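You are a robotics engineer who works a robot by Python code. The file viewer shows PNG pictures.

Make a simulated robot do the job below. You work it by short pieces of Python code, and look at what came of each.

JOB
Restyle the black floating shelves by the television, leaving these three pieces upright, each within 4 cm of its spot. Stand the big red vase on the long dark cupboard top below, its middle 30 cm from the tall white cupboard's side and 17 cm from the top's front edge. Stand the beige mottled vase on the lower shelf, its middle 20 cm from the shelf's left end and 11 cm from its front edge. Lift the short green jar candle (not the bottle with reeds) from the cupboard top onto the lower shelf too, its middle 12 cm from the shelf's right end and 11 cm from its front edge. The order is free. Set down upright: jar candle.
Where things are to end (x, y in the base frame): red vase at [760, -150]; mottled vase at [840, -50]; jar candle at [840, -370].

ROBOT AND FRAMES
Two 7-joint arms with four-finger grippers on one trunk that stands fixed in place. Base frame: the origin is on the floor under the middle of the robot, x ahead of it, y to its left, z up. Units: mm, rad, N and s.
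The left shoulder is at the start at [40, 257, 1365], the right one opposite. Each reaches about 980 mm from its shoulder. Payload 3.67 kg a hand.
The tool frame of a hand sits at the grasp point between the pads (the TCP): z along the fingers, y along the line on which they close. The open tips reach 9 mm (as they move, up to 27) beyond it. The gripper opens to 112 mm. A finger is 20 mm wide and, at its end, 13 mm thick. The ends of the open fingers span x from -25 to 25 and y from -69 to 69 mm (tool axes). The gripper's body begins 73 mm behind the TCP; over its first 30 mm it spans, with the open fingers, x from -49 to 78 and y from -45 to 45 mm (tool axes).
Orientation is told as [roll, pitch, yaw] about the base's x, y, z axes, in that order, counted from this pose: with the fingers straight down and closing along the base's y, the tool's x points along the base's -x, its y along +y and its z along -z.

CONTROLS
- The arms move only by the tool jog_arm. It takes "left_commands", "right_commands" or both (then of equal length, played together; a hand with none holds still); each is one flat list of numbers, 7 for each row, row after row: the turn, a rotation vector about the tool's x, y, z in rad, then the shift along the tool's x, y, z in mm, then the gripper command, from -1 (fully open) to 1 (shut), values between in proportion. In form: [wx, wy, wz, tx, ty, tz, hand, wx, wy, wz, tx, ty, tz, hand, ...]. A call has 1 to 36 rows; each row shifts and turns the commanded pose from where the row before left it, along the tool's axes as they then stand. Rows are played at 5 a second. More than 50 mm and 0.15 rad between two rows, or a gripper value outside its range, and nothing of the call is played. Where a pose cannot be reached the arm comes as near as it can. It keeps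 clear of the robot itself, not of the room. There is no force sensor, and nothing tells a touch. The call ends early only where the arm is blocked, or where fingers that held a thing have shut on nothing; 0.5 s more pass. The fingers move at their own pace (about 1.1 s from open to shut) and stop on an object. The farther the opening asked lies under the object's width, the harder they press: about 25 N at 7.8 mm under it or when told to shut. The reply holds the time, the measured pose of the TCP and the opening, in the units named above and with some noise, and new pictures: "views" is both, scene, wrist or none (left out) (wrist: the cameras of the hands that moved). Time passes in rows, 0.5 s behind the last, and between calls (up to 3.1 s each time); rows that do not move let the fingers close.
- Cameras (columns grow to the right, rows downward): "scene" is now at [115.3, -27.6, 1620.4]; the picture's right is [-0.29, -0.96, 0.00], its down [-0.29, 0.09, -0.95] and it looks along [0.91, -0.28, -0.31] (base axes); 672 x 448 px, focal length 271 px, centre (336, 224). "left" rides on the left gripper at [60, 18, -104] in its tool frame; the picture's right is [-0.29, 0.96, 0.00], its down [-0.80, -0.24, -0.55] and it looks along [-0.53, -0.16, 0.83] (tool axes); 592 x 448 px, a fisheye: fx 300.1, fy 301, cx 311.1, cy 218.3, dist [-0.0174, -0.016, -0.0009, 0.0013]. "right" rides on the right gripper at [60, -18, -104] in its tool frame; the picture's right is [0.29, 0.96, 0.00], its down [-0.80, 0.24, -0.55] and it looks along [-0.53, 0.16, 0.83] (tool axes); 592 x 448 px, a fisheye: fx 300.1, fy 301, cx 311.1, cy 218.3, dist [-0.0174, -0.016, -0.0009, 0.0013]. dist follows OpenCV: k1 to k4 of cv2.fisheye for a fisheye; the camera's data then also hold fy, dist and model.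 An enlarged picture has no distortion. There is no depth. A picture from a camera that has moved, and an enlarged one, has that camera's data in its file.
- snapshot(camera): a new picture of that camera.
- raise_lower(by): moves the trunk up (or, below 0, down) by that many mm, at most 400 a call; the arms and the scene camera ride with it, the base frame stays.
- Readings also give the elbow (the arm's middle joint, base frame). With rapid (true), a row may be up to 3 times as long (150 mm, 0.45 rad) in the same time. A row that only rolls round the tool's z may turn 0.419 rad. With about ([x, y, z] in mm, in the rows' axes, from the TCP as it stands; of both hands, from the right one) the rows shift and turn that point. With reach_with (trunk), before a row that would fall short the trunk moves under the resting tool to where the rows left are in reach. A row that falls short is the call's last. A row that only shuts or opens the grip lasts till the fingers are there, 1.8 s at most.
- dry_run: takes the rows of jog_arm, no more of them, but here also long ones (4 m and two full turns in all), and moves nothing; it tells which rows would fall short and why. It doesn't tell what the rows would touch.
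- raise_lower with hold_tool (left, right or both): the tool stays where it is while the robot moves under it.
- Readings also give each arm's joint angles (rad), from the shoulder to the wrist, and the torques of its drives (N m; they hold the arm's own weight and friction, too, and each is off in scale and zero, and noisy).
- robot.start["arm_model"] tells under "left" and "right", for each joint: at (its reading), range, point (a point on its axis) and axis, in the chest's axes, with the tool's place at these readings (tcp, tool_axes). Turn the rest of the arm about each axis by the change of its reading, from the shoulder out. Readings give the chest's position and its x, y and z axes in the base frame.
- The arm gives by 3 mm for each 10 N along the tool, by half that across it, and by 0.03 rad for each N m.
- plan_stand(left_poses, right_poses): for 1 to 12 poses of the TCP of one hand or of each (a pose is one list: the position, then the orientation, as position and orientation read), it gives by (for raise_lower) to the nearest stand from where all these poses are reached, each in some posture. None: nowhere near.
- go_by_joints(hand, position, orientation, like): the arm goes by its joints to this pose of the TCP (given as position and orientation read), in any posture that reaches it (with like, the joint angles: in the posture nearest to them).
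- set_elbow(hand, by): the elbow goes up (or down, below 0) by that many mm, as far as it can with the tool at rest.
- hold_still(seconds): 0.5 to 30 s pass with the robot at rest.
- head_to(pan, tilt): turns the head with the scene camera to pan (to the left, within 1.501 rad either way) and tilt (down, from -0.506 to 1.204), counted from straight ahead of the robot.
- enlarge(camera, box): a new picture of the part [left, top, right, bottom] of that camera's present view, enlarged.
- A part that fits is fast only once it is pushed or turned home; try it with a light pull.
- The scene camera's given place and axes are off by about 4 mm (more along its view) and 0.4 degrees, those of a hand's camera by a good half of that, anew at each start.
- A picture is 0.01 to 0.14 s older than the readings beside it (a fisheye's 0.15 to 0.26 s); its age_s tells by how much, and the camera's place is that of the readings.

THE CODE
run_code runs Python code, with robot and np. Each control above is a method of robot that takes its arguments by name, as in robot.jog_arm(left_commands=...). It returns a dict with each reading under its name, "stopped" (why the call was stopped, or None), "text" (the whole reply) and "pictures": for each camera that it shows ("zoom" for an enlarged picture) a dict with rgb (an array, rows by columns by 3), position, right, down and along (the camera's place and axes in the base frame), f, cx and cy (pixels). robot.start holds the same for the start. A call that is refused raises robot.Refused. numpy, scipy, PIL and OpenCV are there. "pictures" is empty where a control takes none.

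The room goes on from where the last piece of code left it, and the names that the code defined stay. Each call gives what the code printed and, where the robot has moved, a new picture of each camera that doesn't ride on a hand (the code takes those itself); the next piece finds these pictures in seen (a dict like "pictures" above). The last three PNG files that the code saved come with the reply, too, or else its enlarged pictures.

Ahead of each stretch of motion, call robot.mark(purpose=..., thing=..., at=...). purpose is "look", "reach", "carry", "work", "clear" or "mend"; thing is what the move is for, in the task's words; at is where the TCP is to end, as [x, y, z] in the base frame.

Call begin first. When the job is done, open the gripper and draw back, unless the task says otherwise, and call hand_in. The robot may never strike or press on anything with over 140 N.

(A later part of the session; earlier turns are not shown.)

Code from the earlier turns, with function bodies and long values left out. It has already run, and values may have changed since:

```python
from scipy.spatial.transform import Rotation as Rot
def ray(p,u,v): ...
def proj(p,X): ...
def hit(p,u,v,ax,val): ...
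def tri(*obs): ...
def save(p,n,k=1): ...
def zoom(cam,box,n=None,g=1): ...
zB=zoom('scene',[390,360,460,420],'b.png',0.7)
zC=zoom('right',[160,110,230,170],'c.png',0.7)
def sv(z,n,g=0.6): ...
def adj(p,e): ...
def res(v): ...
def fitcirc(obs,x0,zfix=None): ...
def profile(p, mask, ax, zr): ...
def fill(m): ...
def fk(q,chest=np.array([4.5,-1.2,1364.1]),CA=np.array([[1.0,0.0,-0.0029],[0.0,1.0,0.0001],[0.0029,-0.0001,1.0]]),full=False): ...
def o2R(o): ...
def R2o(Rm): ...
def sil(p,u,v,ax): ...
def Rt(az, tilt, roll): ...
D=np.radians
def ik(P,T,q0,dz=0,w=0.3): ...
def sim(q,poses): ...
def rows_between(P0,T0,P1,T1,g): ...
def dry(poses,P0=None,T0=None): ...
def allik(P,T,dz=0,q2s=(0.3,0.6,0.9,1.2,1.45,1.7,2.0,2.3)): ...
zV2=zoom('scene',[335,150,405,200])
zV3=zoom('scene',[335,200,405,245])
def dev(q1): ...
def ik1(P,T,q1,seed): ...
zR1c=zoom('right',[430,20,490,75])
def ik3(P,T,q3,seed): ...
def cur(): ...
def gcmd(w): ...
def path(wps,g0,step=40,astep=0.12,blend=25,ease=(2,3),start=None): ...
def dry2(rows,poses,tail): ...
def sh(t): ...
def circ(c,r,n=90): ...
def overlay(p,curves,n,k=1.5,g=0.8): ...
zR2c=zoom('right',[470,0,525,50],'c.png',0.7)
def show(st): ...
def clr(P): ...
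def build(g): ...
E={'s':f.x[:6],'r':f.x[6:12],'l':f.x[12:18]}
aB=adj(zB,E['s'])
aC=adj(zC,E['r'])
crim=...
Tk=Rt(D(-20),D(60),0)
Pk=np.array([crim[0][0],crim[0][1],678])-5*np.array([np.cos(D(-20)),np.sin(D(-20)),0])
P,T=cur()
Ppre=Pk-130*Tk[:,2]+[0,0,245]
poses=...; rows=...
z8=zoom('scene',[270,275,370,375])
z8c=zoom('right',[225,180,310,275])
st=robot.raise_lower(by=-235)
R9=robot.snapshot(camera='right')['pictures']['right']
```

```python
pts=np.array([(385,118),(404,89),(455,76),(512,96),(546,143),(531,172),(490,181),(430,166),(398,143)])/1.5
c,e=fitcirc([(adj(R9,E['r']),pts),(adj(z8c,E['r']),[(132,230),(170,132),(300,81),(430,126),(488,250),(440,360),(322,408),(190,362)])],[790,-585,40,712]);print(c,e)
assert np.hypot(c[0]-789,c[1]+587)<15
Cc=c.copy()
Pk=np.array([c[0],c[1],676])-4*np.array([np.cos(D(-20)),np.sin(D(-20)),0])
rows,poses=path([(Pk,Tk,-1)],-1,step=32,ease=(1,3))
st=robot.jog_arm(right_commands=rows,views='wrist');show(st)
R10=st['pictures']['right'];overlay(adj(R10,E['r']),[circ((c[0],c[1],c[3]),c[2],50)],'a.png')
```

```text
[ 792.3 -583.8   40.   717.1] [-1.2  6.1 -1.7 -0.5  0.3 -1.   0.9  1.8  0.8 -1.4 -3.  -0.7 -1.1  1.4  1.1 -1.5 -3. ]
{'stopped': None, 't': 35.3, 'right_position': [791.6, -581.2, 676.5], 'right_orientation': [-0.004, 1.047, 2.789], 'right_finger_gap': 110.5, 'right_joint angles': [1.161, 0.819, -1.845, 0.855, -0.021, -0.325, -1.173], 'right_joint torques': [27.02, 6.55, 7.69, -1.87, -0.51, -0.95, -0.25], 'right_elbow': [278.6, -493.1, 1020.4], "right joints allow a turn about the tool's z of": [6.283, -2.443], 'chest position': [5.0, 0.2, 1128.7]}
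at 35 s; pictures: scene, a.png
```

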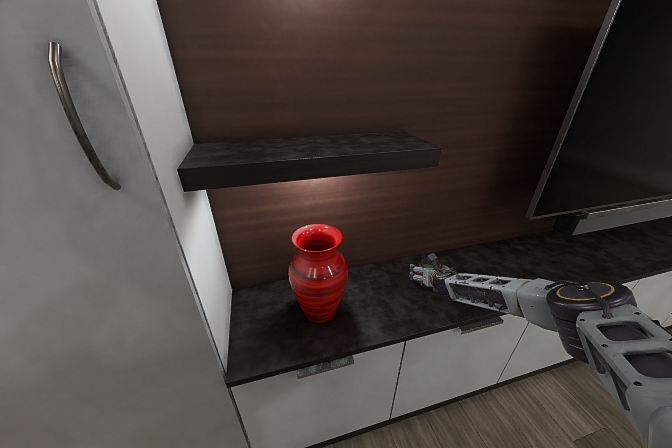

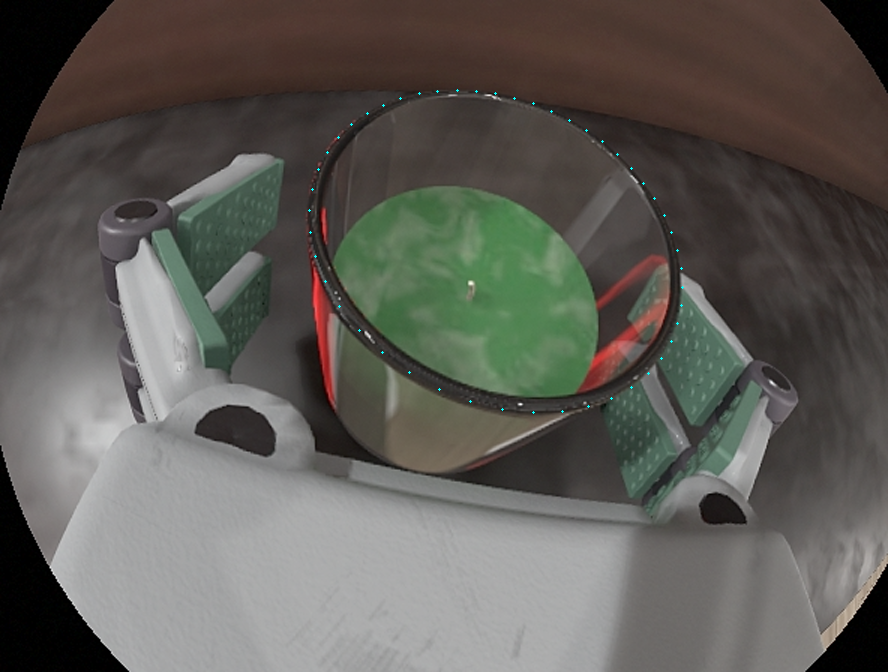

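```python
st=robot.jog_arm(right_commands=[0,0,0,0,0,0,1],views='wrist');show(st)
R11=st['pictures']['right'];save(R11,'a.png');Pg,Tg=cur()
if 72<st['right_finger_gap']<86:
    Tk2=Rt(D(-8),D(60),0)
    rows,poses=path([(Pg+[-8,3,70],Tk,1),([630,-430,1025],Tk2,1)],1,step=42,blend=22,ease=(3,3))
    t=robot.dry_run(right_commands=rows)['text'];print(t)
    if t.startswith('every'):
        robot.mark(purpose='carry',thing='green jar candle',at=[840,-370,1221])
        st=robot.jog_arm(right_commands=rows,views='wrist');show(st)
        save(st['pictures']['right'],'b.png')
```

```text
{'stopped': None, 't': 36.5, 'right_position': [791.5, -581.6, 677.0], 'right_orientation': [0.012, 1.046, 2.801], 'right_finger_gap': 79.7, 'right_joint angles': [1.166, 0.815, -1.854, 0.853, -0.01, -0.33, -1.183], 'right_joint torques': [25.86, 4.56, 6.94, -0.86, -0.28, -0.44, -0.31], 'right_elbow': [277.3, -493.7, 1014.8], "right joints allow a turn about the tool's z of": [6.283, -2.443], 'chest position': [4.0, 0.1, 1128.4]}
every row is in reach
{'stopped': None, 't': 39.8, 'right_position': [627.2, -434.0, 1023.2], 'right_orientation': [-0.008, 1.045, 3.001], 'right_finger_gap': 79.7, 'right_joint angles': [1.861, 1.531, -1.845, 2.135, 0.73, -0.88, -2.077], 'right_joint torques': [16.91, -4.67, 14.92, 0.22, -1.5, 0.8, -0.3], 'right_elbow': [87.9, -604.5, 1133.5], "right joints allow a turn about the tool's z of": [5.061, -0.873], 'chest position': [3.8, -0.3, 1128.1]}
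at 40 s; pictures: scene, a.png, b.png
```

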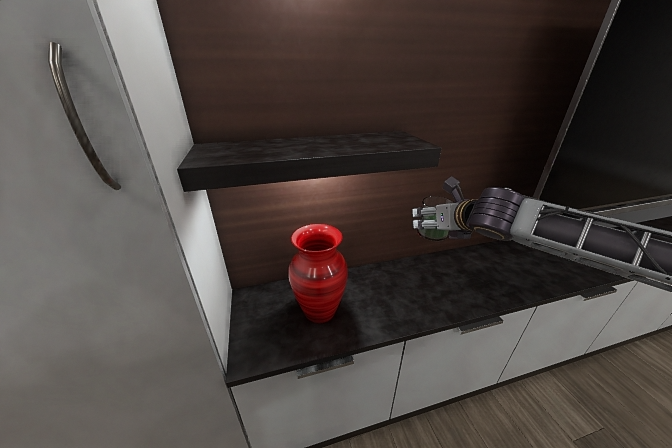

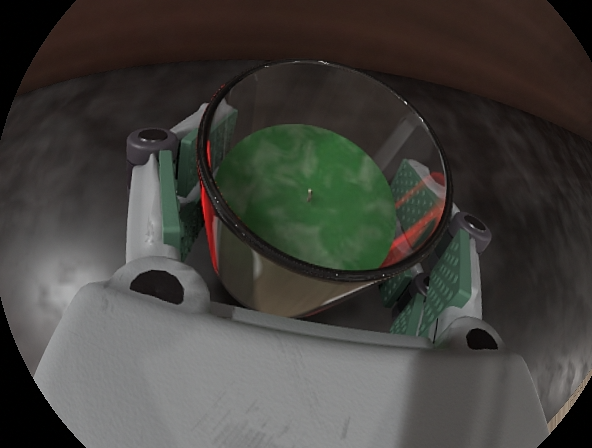

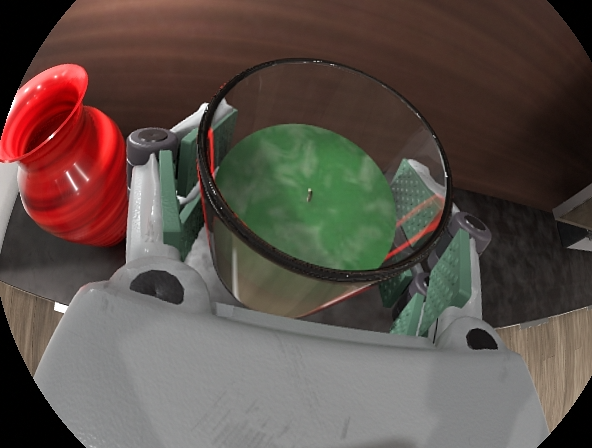

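```python
robot.mark(purpose='carry',thing='green jar candle',at=[840,-370,1221])
st=robot.raise_lower(by=245);show(st)
P,T=cur()
assert P[2]>1255
rows,poses=path([([820,-376,1266],Tk2,1),([840,-370,1234],Tk2,1)],1,step=38,blend=14,ease=(2,4))
t=robot.dry_run(right_commands=rows)['text'];print(t)
if t.startswith('every'):
    st=robot.jog_arm(right_commands=rows,views='wrist');show(st)
    R12=st['pictures']['right']
    sh_=np.vstack([np.linspace([732,-491,1168.6],[952.6,-491,1168.6],20),np.linspace([952.6,-491,1168.6],[952.6,149,1168.6],50),np.linspace([732,-491,1168.6],[732,149,1168.6],50)])
    overlay(adj(R12,E['r']),[sh_],'a.png',1.5,0.7)
```

```text
{'stopped': None, 't': 43.4, 'right_position': [626.9, -434.8, 1268.2], 'right_orientation': [-0.008, 1.045, 3.001], 'right_finger_gap': 79.7, 'right_joint angles': [1.957, 1.532, -1.943, 2.136, 0.728, -0.876, -2.073], 'right_joint torques': [17.39, -5.63, 14.57, 0.31, -1.41, 0.63, -0.31], 'right_elbow': [86.7, -607.4, 1380.4], 'chest position': [4.6, -1.8, 1373.7]}
every row is in reach
{'stopped': None, 't': 46.1, 'right_position': [841.4, -370.6, 1235.1], 'right_orientation': [-0.004, 1.052, 2.993], 'right_finger_gap': 79.7, 'right_joint angles': [1.765, 0.878, -1.911, 1.426, 0.754, -0.707, -1.941], 'right_joint torques': [32.02, -2.45, 14.61, -2.13, -1.23, 0.55, -0.36], 'right_elbow': [287.4, -503.1, 1411.3], "right joints allow a turn about the tool's z of": [6.283, -1.396], 'chest position': [4.3, -1.3, 1373.2]}
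at 46 s; pictures: scene, a.png
```

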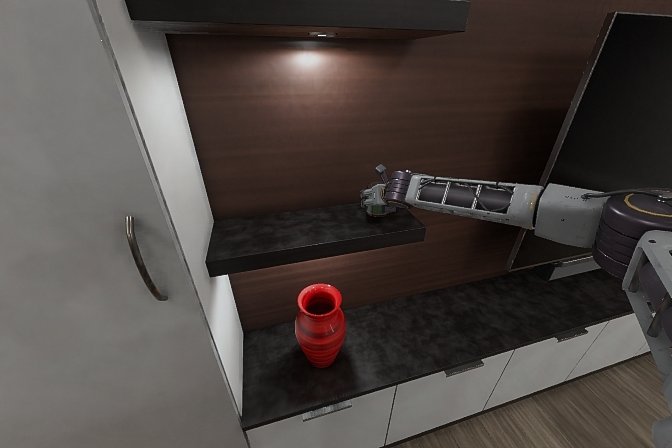

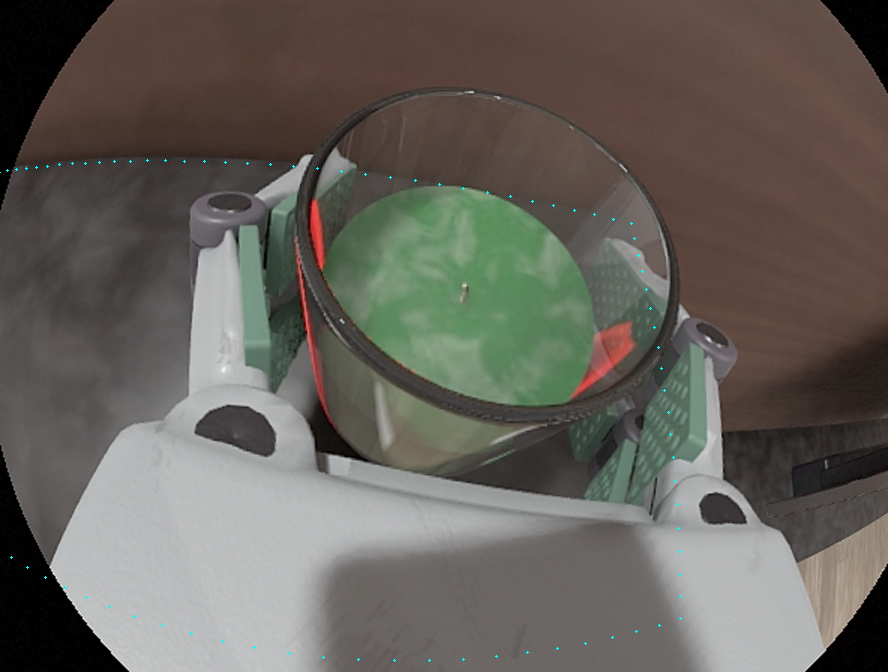

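```python
P,T=cur()
rows,poses=path([(P+[0,0,-16],T,1)],1,step=8,ease=(1,3))
st=robot.jog_arm(right_commands=rows,views='wrist');show(st)
save(st['pictures']['right'],'a.png')
z=zoom('scene',[330,155,440,245],'b.png',0.6)
```

```text
{'stopped': None, 't': 47.5, 'right_position': [840.9, -370.7, 1221.4], 'right_orientation': [0.0, 1.053, 2.996], 'right_finger_gap': 79.7, 'right_joint angles': [1.74, 0.878, -1.911, 1.422, 0.723, -0.695, -1.915], 'right_joint torques': [31.34, -2.48, 13.74, -1.54, -0.98, 0.32, -0.3], 'right_elbow': [287.7, -508.5, 1405.1], "right joints allow a turn about the tool's z of": [6.283, -1.396], 'chest position': [4.2, -1.3, 1373.2]}
at 47 s; pictures: scene, a.png, b.png
```

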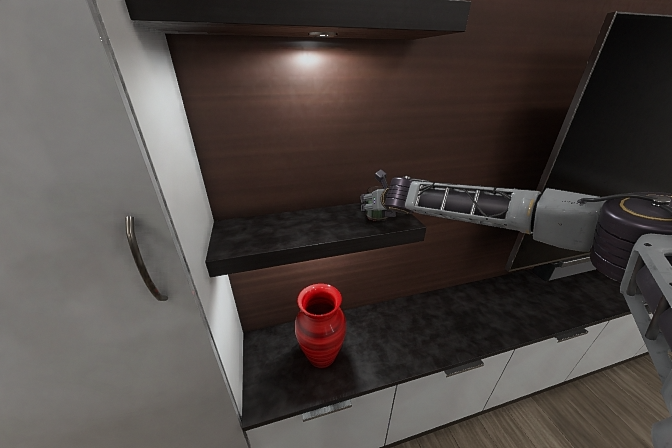

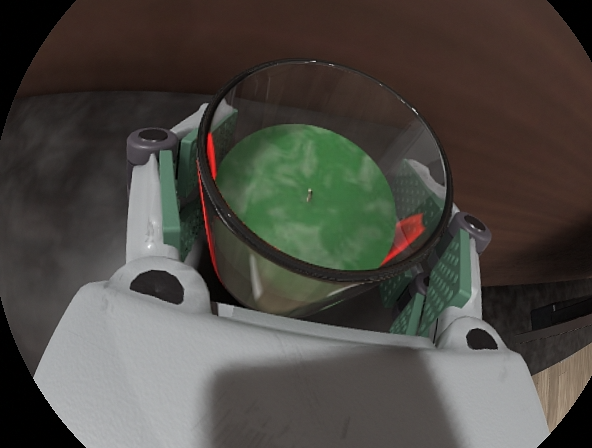

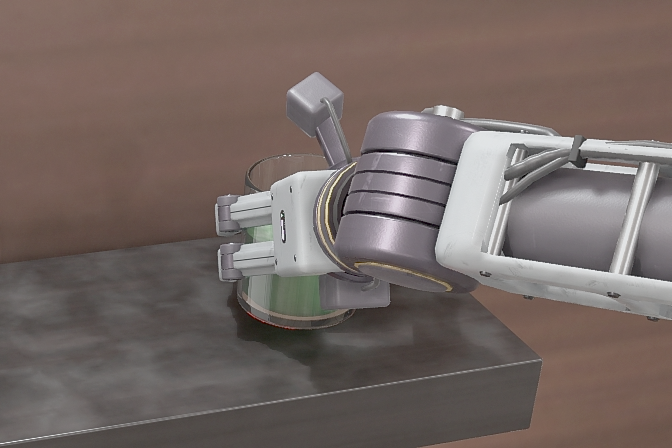

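```python
P,T=cur()
Tb=Rt(0,D(90),0);Tb2=Rt(D(8),D(90),0)
rows,poses=path([(P-135*T[:,2],T,-1),([668,-310,1450],Rt(D(-5),D(72),0),-1),([665,-255,1795],Tb,-1)],-1,step=45,blend=25,ease=(2,3))
t=dry2(rows,poses,[([835,-258,1790],Tb),([830,-258,1815],Tb),([630,-220,1815],Tb),([630,-85,1290],Tb2),([840,-50,1240],Tb2)]);print(len(poses),t)
if t.startswith('every'):
    robot.mark(purpose='clear',thing='green jar candle',at=poses[3][0].tolist())
    st=robot.jog_arm(right_commands=[0,0,0,0,0,0,-1]+rows[:28],views='none');show(st)
    if st['stopped'] is None:
        robot.mark(purpose='reach',thing='beige mottled vase',at=[820,-254,1790])
        st=robot.jog_arm(right_commands=rows[28:],views='wrist');show(st)
        R13=robot.snapshot(camera='right')['pictures']['right'];overlay(R13,[],'a.png',1.5,0.7)
```

```text
18 every row is in reach
{'stopped': None, 't': 49.5, 'right_position': [736.2, -353.8, 1285.3], 'right_orientation': [-0.003, 1.058, 2.994], 'right_finger_gap': 112.6, 'right_joint angles': [1.894, 1.117, -1.899, 1.85, 0.719, -0.913, -1.901], 'right_joint torques': [23.66, -3.89, 13.36, -1.1, -1.04, 0.07, -0.35], 'right_elbow': [214.8, -559.4, 1421.3], "right joints allow a turn about the tool's z of": [6.283, -1.396], 'chest position': [4.9, 0.6, 1374.3]}
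{'stopped': None, 't': 53.3, 'right_position': [664.9, -255.3, 1794.7], 'right_orientation': [0.677, 1.566, -2.467], 'right_finger_gap': 112.6, 'right_joint angles': [2.363, 0.836, -1.538, 1.564, 1.0, -1.049, -2.271], 'right_joint torques': [19.82, -5.19, 9.3, -3.91, -1.13, 0.76, -0.31], 'right_elbow': [219.7, -498.2, 1562.0], "right joints allow a turn about the tool's z of": [6.283, -0.873], 'chest position': [3.2, 0.1, 1374.4]}
at 53 s; pictures: scene, a.png
```

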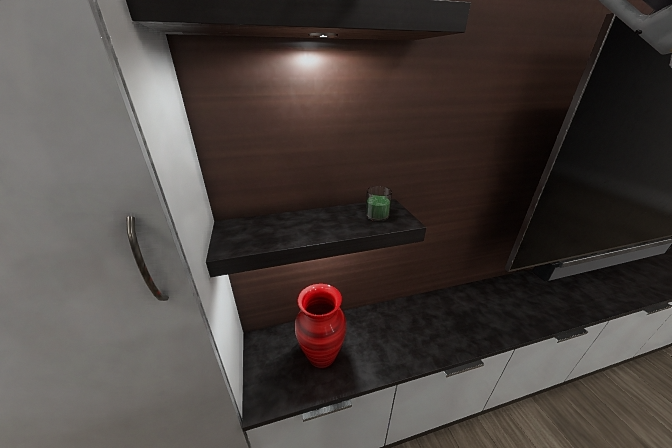

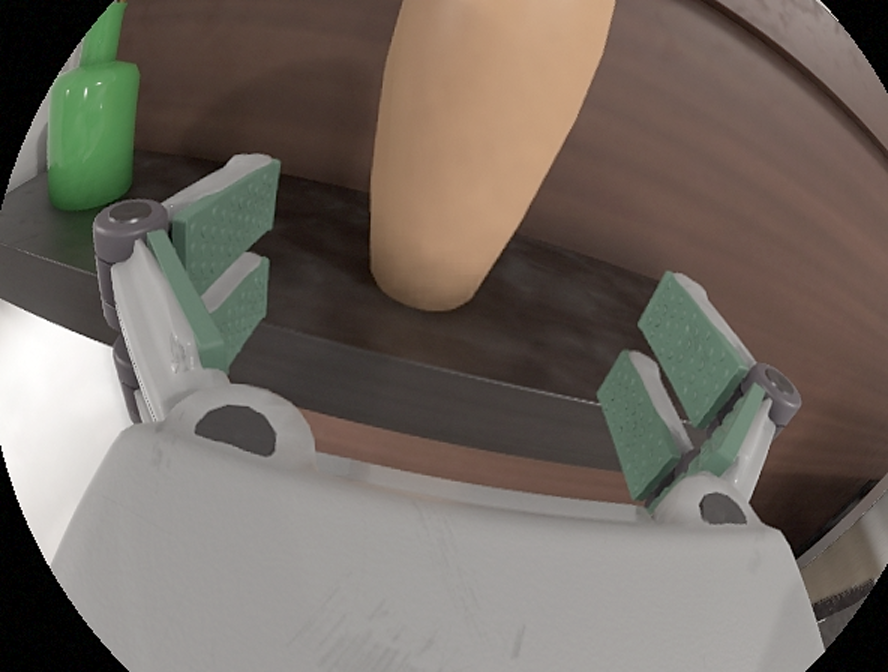

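```python
a13=adj(R13,E['r']);aV3=adj(zV3,E['s']);aV2=adj(zV2,E['s'])
print('edge',hit(a13,440/1.5,367/1.5,0,732),hit(a13,595/1.5,403/1.5,0,732),'back',hit(a13,520/1.5,235/1.5,0,952.6),hit(a13,290/1.5,175/1.5,0,952.6))
c,e=fitcirc([(a13,np.array([(372,274),(383,293),(405,305),(435,311),(460,306),(474,294)])/1.5)],[820,-254,33],1719);print(c,e)
ax=c[:2]
for nm,p,uvs in(('wristL',a13,np.array([(370,250),(370,170),(376,120),(385,70),(402,2)])/1.5),('wristR',a13,np.array([(490,272),(540,188),(576,118),(598,65),(616,2)])/1.5),('sceneL',aV3,[(220,352),(182,172),(160,2)]),('sceneR',aV3,[(462,358),(496,170),(513,2)]),('sceneTop',aV2,[(167,440),(162,270),(178,130),(502,440),(507,260),(486,118)])):
    print(nm,[tuple(map(float,sil(p,*uv,ax))) for uv in uvs])
```

```text
edge [ 732.    -265.938 1719.53 ] [ 732.    -351.845 1718.404] back [ 952.6   -333.168 1717.903] [ 952.6   -110.007 1719.345]
[ 814.1 -250.8   33.4] [ 2.  -2.5 -2.4 -0.5  4.9 -2.6]
wristL [(36.7, 1732.5), (47.0, 1782.7), (50.4, 1811.8), (52.6, 1840.2), (54.4, 1879.4)]
wristR [(38.3, 1740.5), (48.4, 1800.6), (53.2, 1845.0), (54.2, 1877.4), (51.8, 1916.3)]
sceneL [(32.2, 1729.5), (42.7, 1781.4), (48.8, 1831.3)]
sceneR [(35.7, 1727.2), (46.2, 1780.4), (52.0, 1828.7)]
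sceneTop [(50.3, 1832.0), (51.7, 1886.6), (46.5, 1932.4), (52.3, 1829.4), (55.0, 1886.0), (49.7, 1932.1)]
at 53 s; pictures: none, as the robot has not moved
```

```python
rows,poses=path([([764,-251,1820],Tb,-1)],-1,step=30,ease=(1,2))
robot.mark(purpose='reach',thing='beige mottled vase',at=[816,-251,1820])
st=robot.jog_arm(right_commands=rows,views='wrist');show(st)
R14=robot.snapshot(camera='right')['pictures']['right'];a14=adj(R14,E['r'])
P,T=cur();g=st['right_finger_gap']/2
pads=[P+np.linspace([-25,s_*g,8],[25,s_*g,8],11)@T.T for s_ in(1,-1)]
overlay(a14,pads+[circ((810,-251,1781),44.5,60),circ((810,-251,1830),50.5,60)],'a.png',2,0.7)
```

```text
{'stopped': None, 't': 54.8, 'right_position': [760.8, -250.8, 1819.2], 'right_orientation': [2.673, 1.568, -0.464], 'right_finger_gap': 112.6, 'right_joint angles': [2.297, 0.606, -1.555, 1.15, 1.042, -0.883, -2.412], 'right_joint torques': [24.26, -3.02, 8.47, -2.14, -0.9, 0.93, -0.27], 'right_elbow': [268.2, -429.6, 1580.0], "right joints allow a turn about the tool's z of": [6.283, -0.698], 'chest position': [3.7, 0.4, 1374.5]}
at 55 s; pictures: scene, a.png
```

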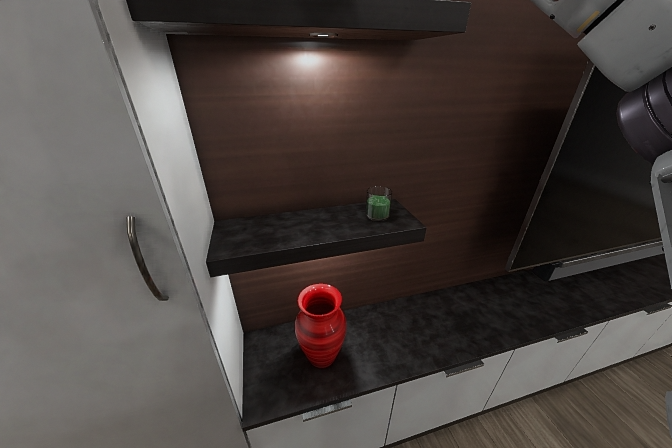

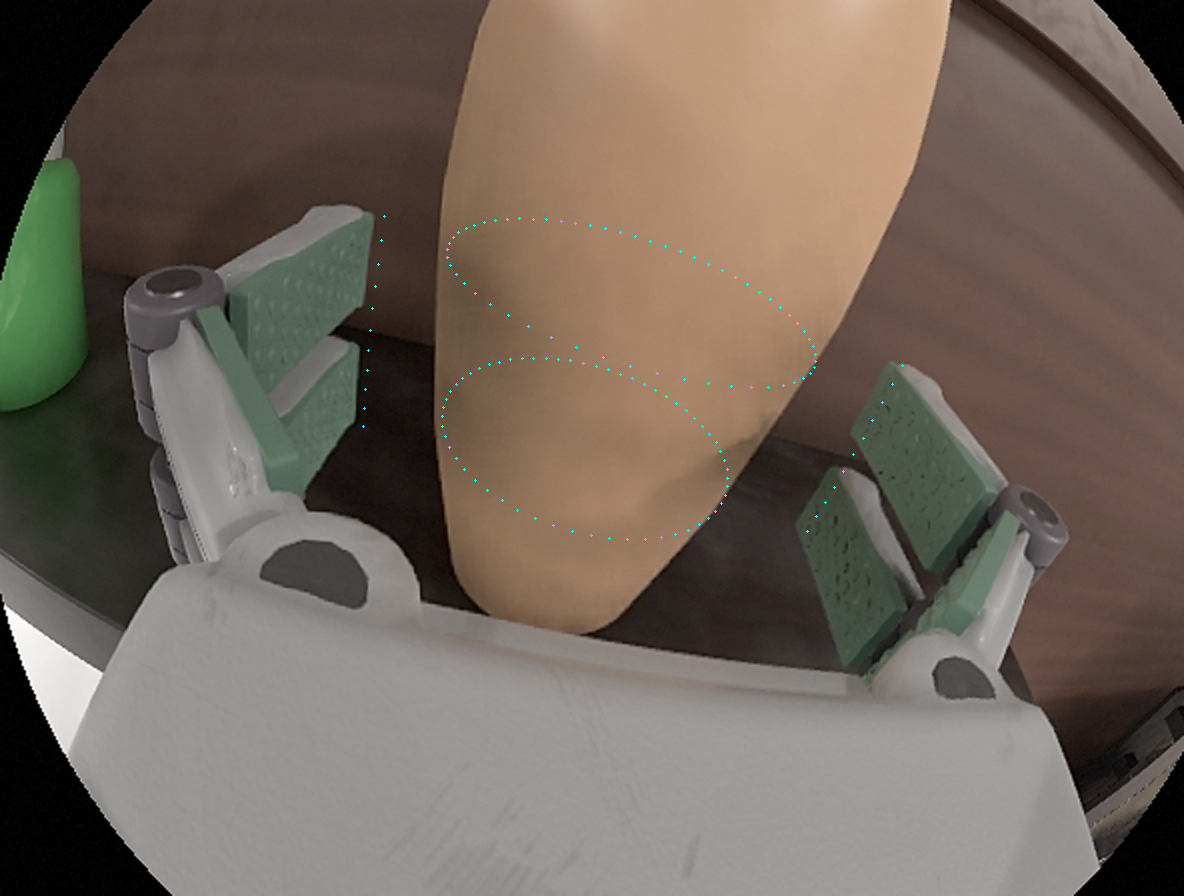

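```python
P,T=cur()
rows,poses=path([(P+[55,-0.7,0],T,-1)],-1,step=18,ease=(1,3))
st=robot.jog_arm(right_commands=rows+[0,0,0,0,0,0,-1,0,0,0,0,0,0,1],views='wrist');show(st)
R15=robot.snapshot(camera='right')['pictures']['right'];overlay(R15,[],'a.png',1.5,0.8)
Pb,Tbg=cur();print(Tbg)
```

```text
{'stopped': None, 't': 57.3, 'right_position': [819.9, -250.3, 1819.1], 'right_orientation': [1.609, 1.566, -1.528], 'right_finger_gap': 102.8, 'right_joint angles': [2.236, 0.454, -1.529, 0.864, 1.093, -0.785, -2.557], 'right_joint torques': [26.63, -2.23, 7.03, -1.51, -0.56, 0.7, -0.16], 'right_elbow': [299.4, -382.6, 1578.5], "right joints allow a turn about the tool's z of": [6.283, -0.524], 'chest position': [5.1, 1.0, 1374.1]}
[[-0.     0.005  1.   ]
 [ 0.005 -1.     0.005]
 [ 1.     0.005  0.   ]]
at 57 s; pictures: scene, a.png
```

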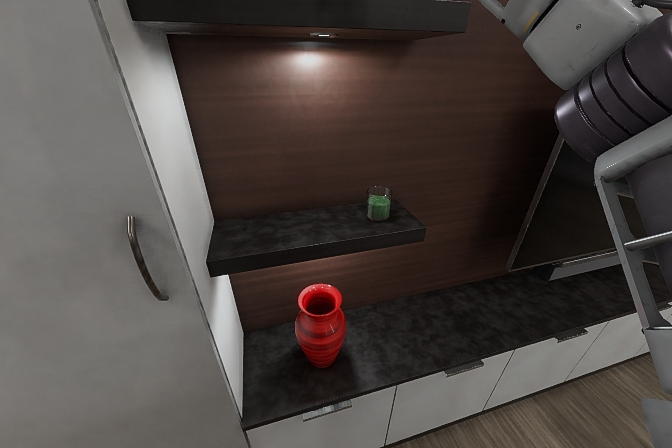

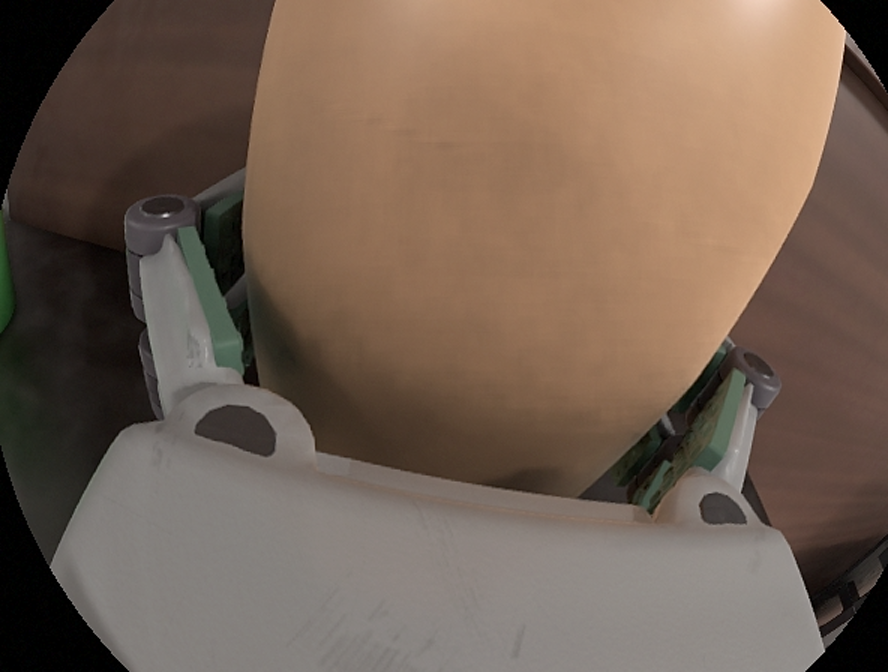

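```python
P,T=cur()
robot.mark(purpose='carry',thing='beige mottled vase',at=[849,-49,1269])
rows,poses=path([(P+[-14,0,30],T,1)],1,step=14,ease=(2,2))
st=robot.jog_arm(right_commands=rows,views='wrist');show(st)
R16=robot.snapshot(camera='right')['pictures']['right'];overlay(R16,[],'a.png',1.5,0.8)
```

```text
{'stopped': None, 't': 59.4, 'right_position': [802.6, -249.3, 1850.0], 'right_orientation': [2.786, 1.569, -0.347], 'right_finger_gap': 102.8, 'right_joint angles': [2.285, 0.422, -1.532, 0.808, 1.148, -0.812, -2.606], 'right_joint torques': [30.22, -2.72, 8.42, -1.6, -0.87, 1.79, -0.33], 'right_elbow': [292.2, -370.4, 1596.6], "right joints allow a turn about the tool's z of": [5.934, -0.349], 'chest position': [5.6, 0.6, 1374.3]}
at 59 s; pictures: scene, a.png
```

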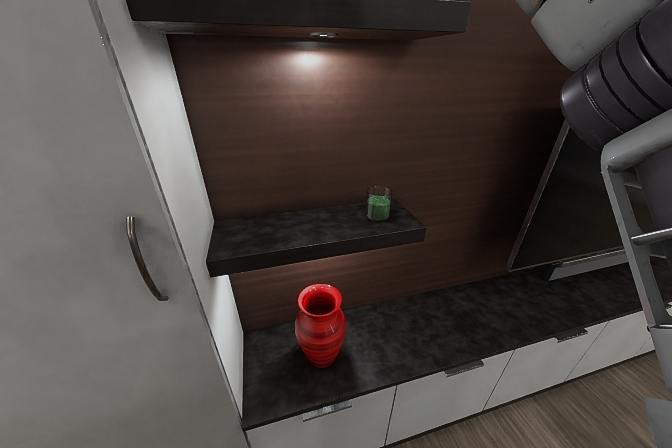

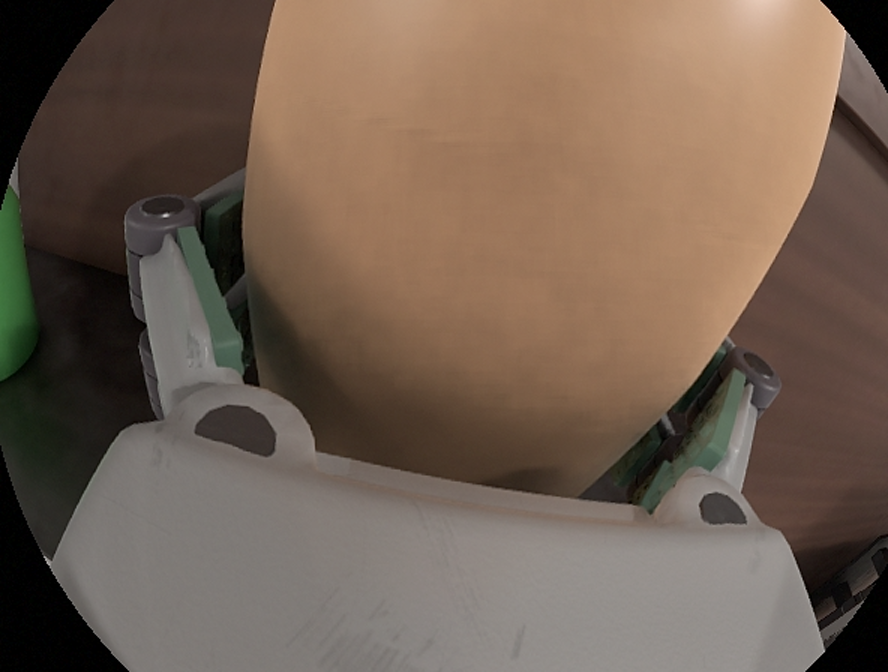

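```python
P,T=cur();Tp=Rot.from_rotvec([0,0,D(10)]).as_matrix()@Tbg
rows,poses=path([([635,-235,1855],T,1),([640,-130,1440],Tp,1),([830,-55,1318],Tp,1),([849,-49,1288],Tp,1)],1,step=36,blend=20,ease=(3,4))
def clr2(P):
    m=1e9
    for h in range(0,222,4):
        x=P[0]-9+np.interp(h,[0,60,110,160,220],[34,45,51,54,48]);z=P[2]-100+h
        m=min(m,np.hypot(max(0,732-x),max(0,z-1719,1667-z)),np.hypot(max(0,732-x),max(0,z-1169,1116-z)))
    return m
t=robot.dry_run(right_commands=rows)['text'];print(len(poses),t,[round(clr2(p)) for p,_ in poses])
if t.startswith('every') and min(clr2(p) for p,_ in poses)>17:
    st=robot.jog_arm(right_commands=rows,views='wrist');show(st)
    R17=st['pictures']['right'];overlay(R17,[],'a.png',1.5,0.8)
    P,T=cur();A_=P-9*T[:,2]
    z=zoom('scene',[205,130,335,260]);overlay(adj(z,E['s']),[circ(A_+[0,0,-100],33,40),circ(A_+[0,0,112],48,40)],'b.png',1,0.7)
```

```text
28 every row is in reach [31, 32, 33, 34, 45, 67, 71, 66, 60, 55, 52, 50, 49, 50, 53, 61, 82, 108, 124, 138, 122, 103, 85, 67, 51, 36, 25, 19]
{'stopped': None, 't': 65.9, 'right_position': [854.5, -49.1, 1288.0], 'right_orientation': [1.477, 1.564, -1.491], 'right_finger_gap': 102.8, 'right_joint angles': [1.595, 0.452, -1.805, 1.393, -0.166, -0.784, -1.265], 'right_joint torques': [34.95, 0.16, 15.03, -0.67, -1.71, -1.19, -0.35], 'right_elbow': [368.8, -382.1, 1373.7], "right joints allow a turn about the tool's z of": [4.538, -2.443], 'chest position': [5.9, 0.4, 1372.8]}
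at 66 s; pictures: scene, a.png, b.png
```

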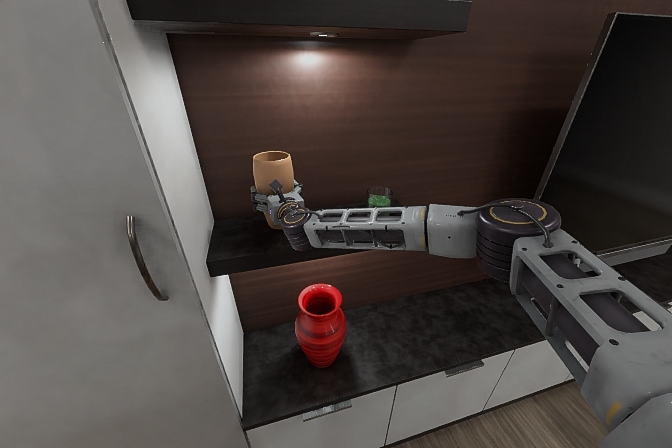

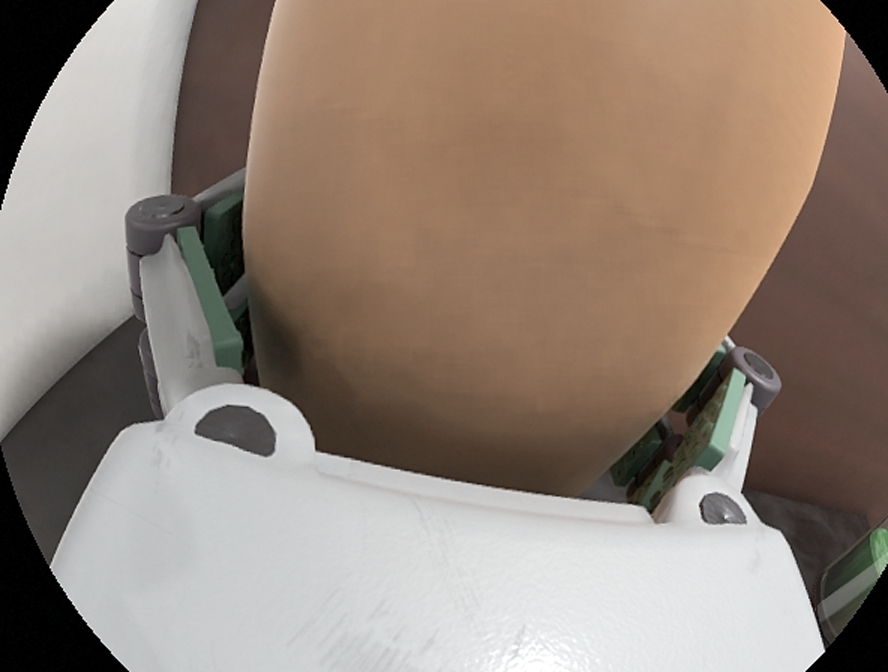

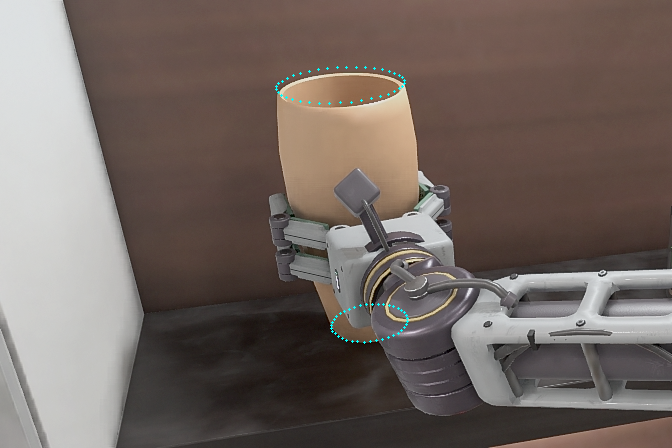

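```python
P,T=cur()
rows,poses=path([(P+[-3,0,-21.5],T,1)],1,step=9,ease=(1,4))
st=robot.jog_arm(right_commands=rows,views='wrist');show(st)
save(st['pictures']['right'],'a.png')
z=zoom('scene',[205,130,335,260],'b.png',0.6)
```

```text
{'stopped': None, 't': 67.3, 'right_position': [850.2, -48.9, 1271.5], 'right_orientation': [1.416, 1.567, -1.554], 'right_finger_gap': 102.8, 'right_joint angles': [1.569, 0.449, -1.817, 1.386, -0.206, -0.792, -1.229], 'right_joint torques': [26.74, -0.13, 9.49, 0.94, -0.42, -0.49, -0.36], 'right_elbow': [368.4, -380.7, 1371.3], "right joints allow a turn about the tool's z of": [4.538, -2.443], 'chest position': [5.4, 1.0, 1377.4]}
at 67 s; pictures: scene, a.png, b.png
```

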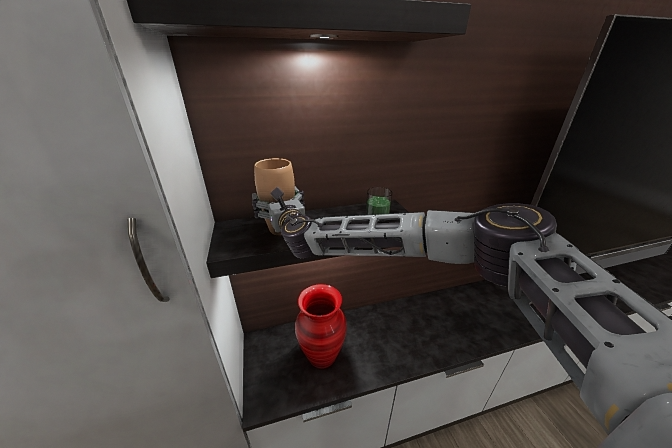

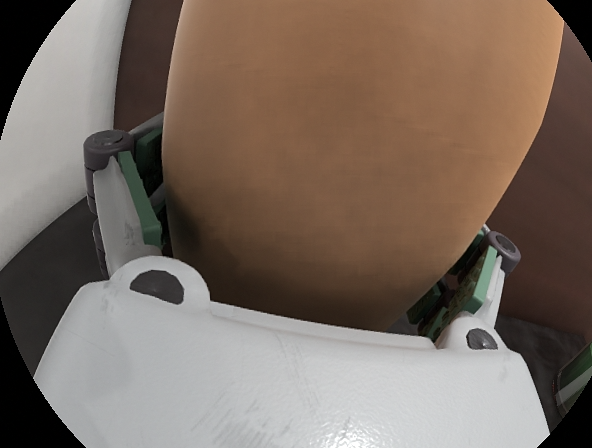

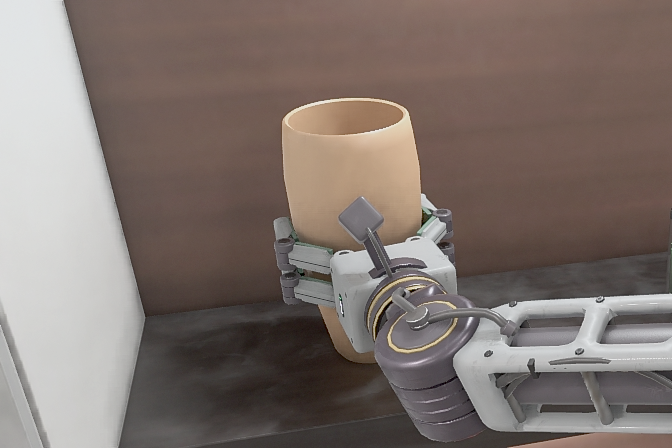

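```python
P,T=cur()
rows,poses=path([(P-240*T[:,2],T,-1)],-1,step=36,ease=(4,3))
robot.mark(purpose='clear',thing='beige mottled vase',at=poses[-1][0].tolist())
st=robot.jog_arm(right_commands=[0,0,0,0,0,0,-1]+rows,views='wrist');show(st)
R18=robot.snapshot(camera='right')['pictures']['right']
overlay(adj(R18,E['r']),[sh_,circ((840,-50,1169),33,30),circ((840,-370,1169),39,30),circ((840,-370,1262),40,30)],'a.png',1.5,0.7)
z=zoom('scene',[195,135,435,295]);overlay(adj(z,E['s']),[sh_,circ((840,-50,1169),33,24),circ((840,-50,1378),47,24),circ((840,-370,1169),39,24),circ((840,-370,1262),40,24)],'b.png',1.5,0.7)
z=zoom('left',[170,110,320,260]);overlay(adj(z,E['l']),[circ((760,-150,932),73.7,40),circ((760,-150,624),52,30)],'c.png',1,0.7)
```

```text
{'stopped': None, 't': 70.9, 'right_position': [613.7, -91.0, 1265.8], 'right_orientation': [1.235, 1.566, -1.735], 'right_finger_gap': 112.0, 'right_joint angles': [1.599, 0.862, -1.894, 2.239, -0.265, -1.236, -1.314], 'right_joint torques': [20.82, -0.14, 11.24, 1.83, -1.55, -0.83, -0.26], 'right_elbow': [293.1, -503.4, 1370.4], "right joints allow a turn about the tool's z of": [6.109, -2.269], 'chest position': [5.4, -0.6, 1373.2]}
at 71 s; pictures: scene, a.png, b.png, c.png
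```

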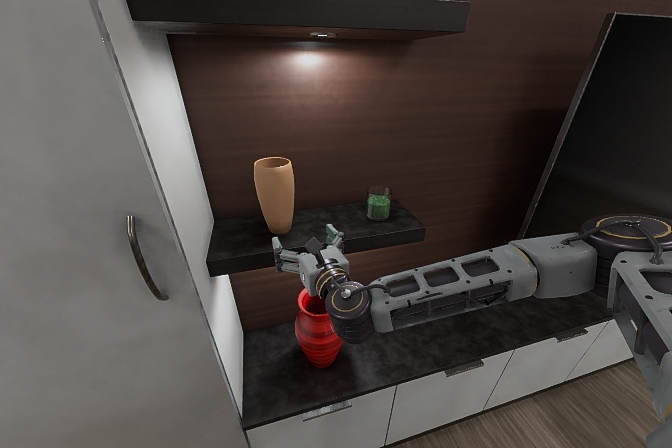

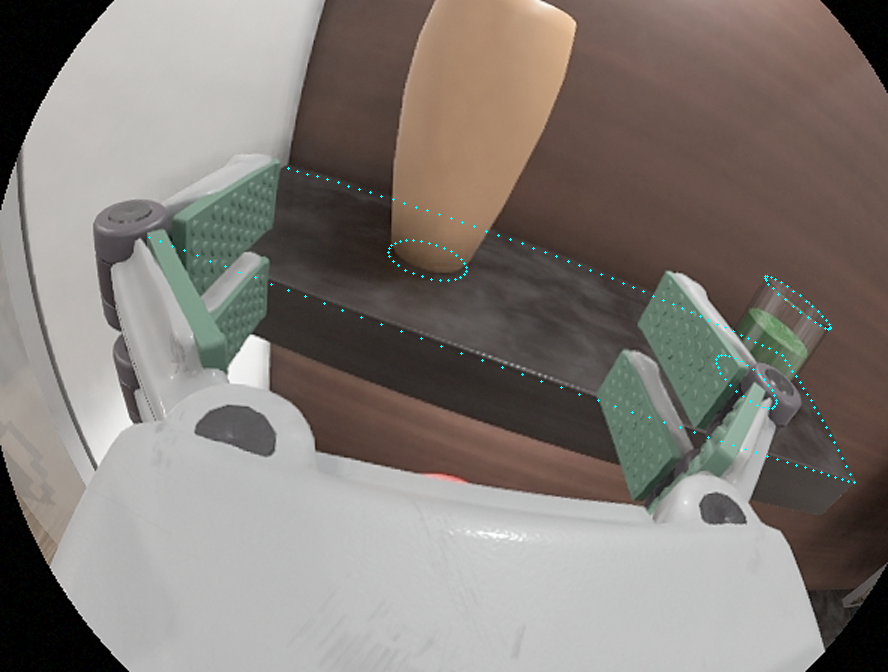

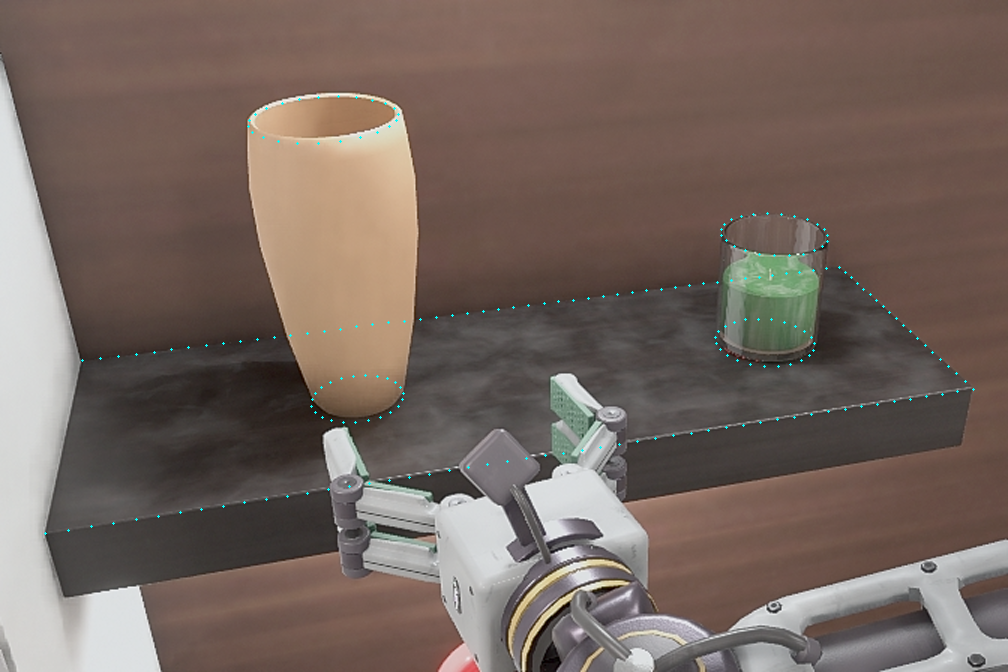

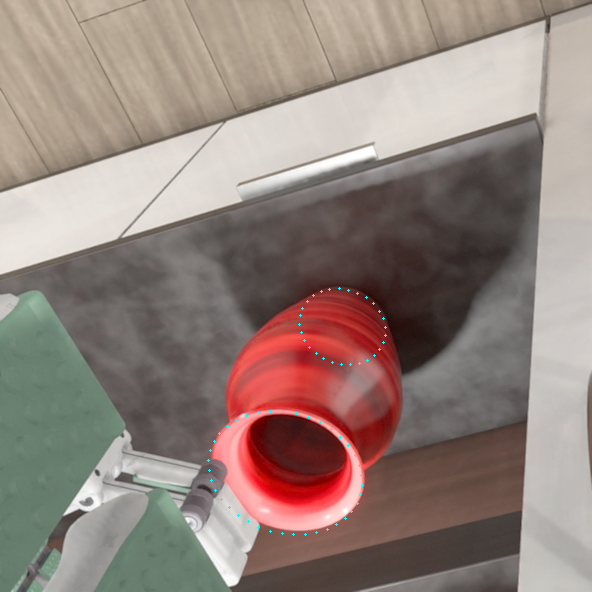

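Request:
hand_in()

```text
Handed in.
```

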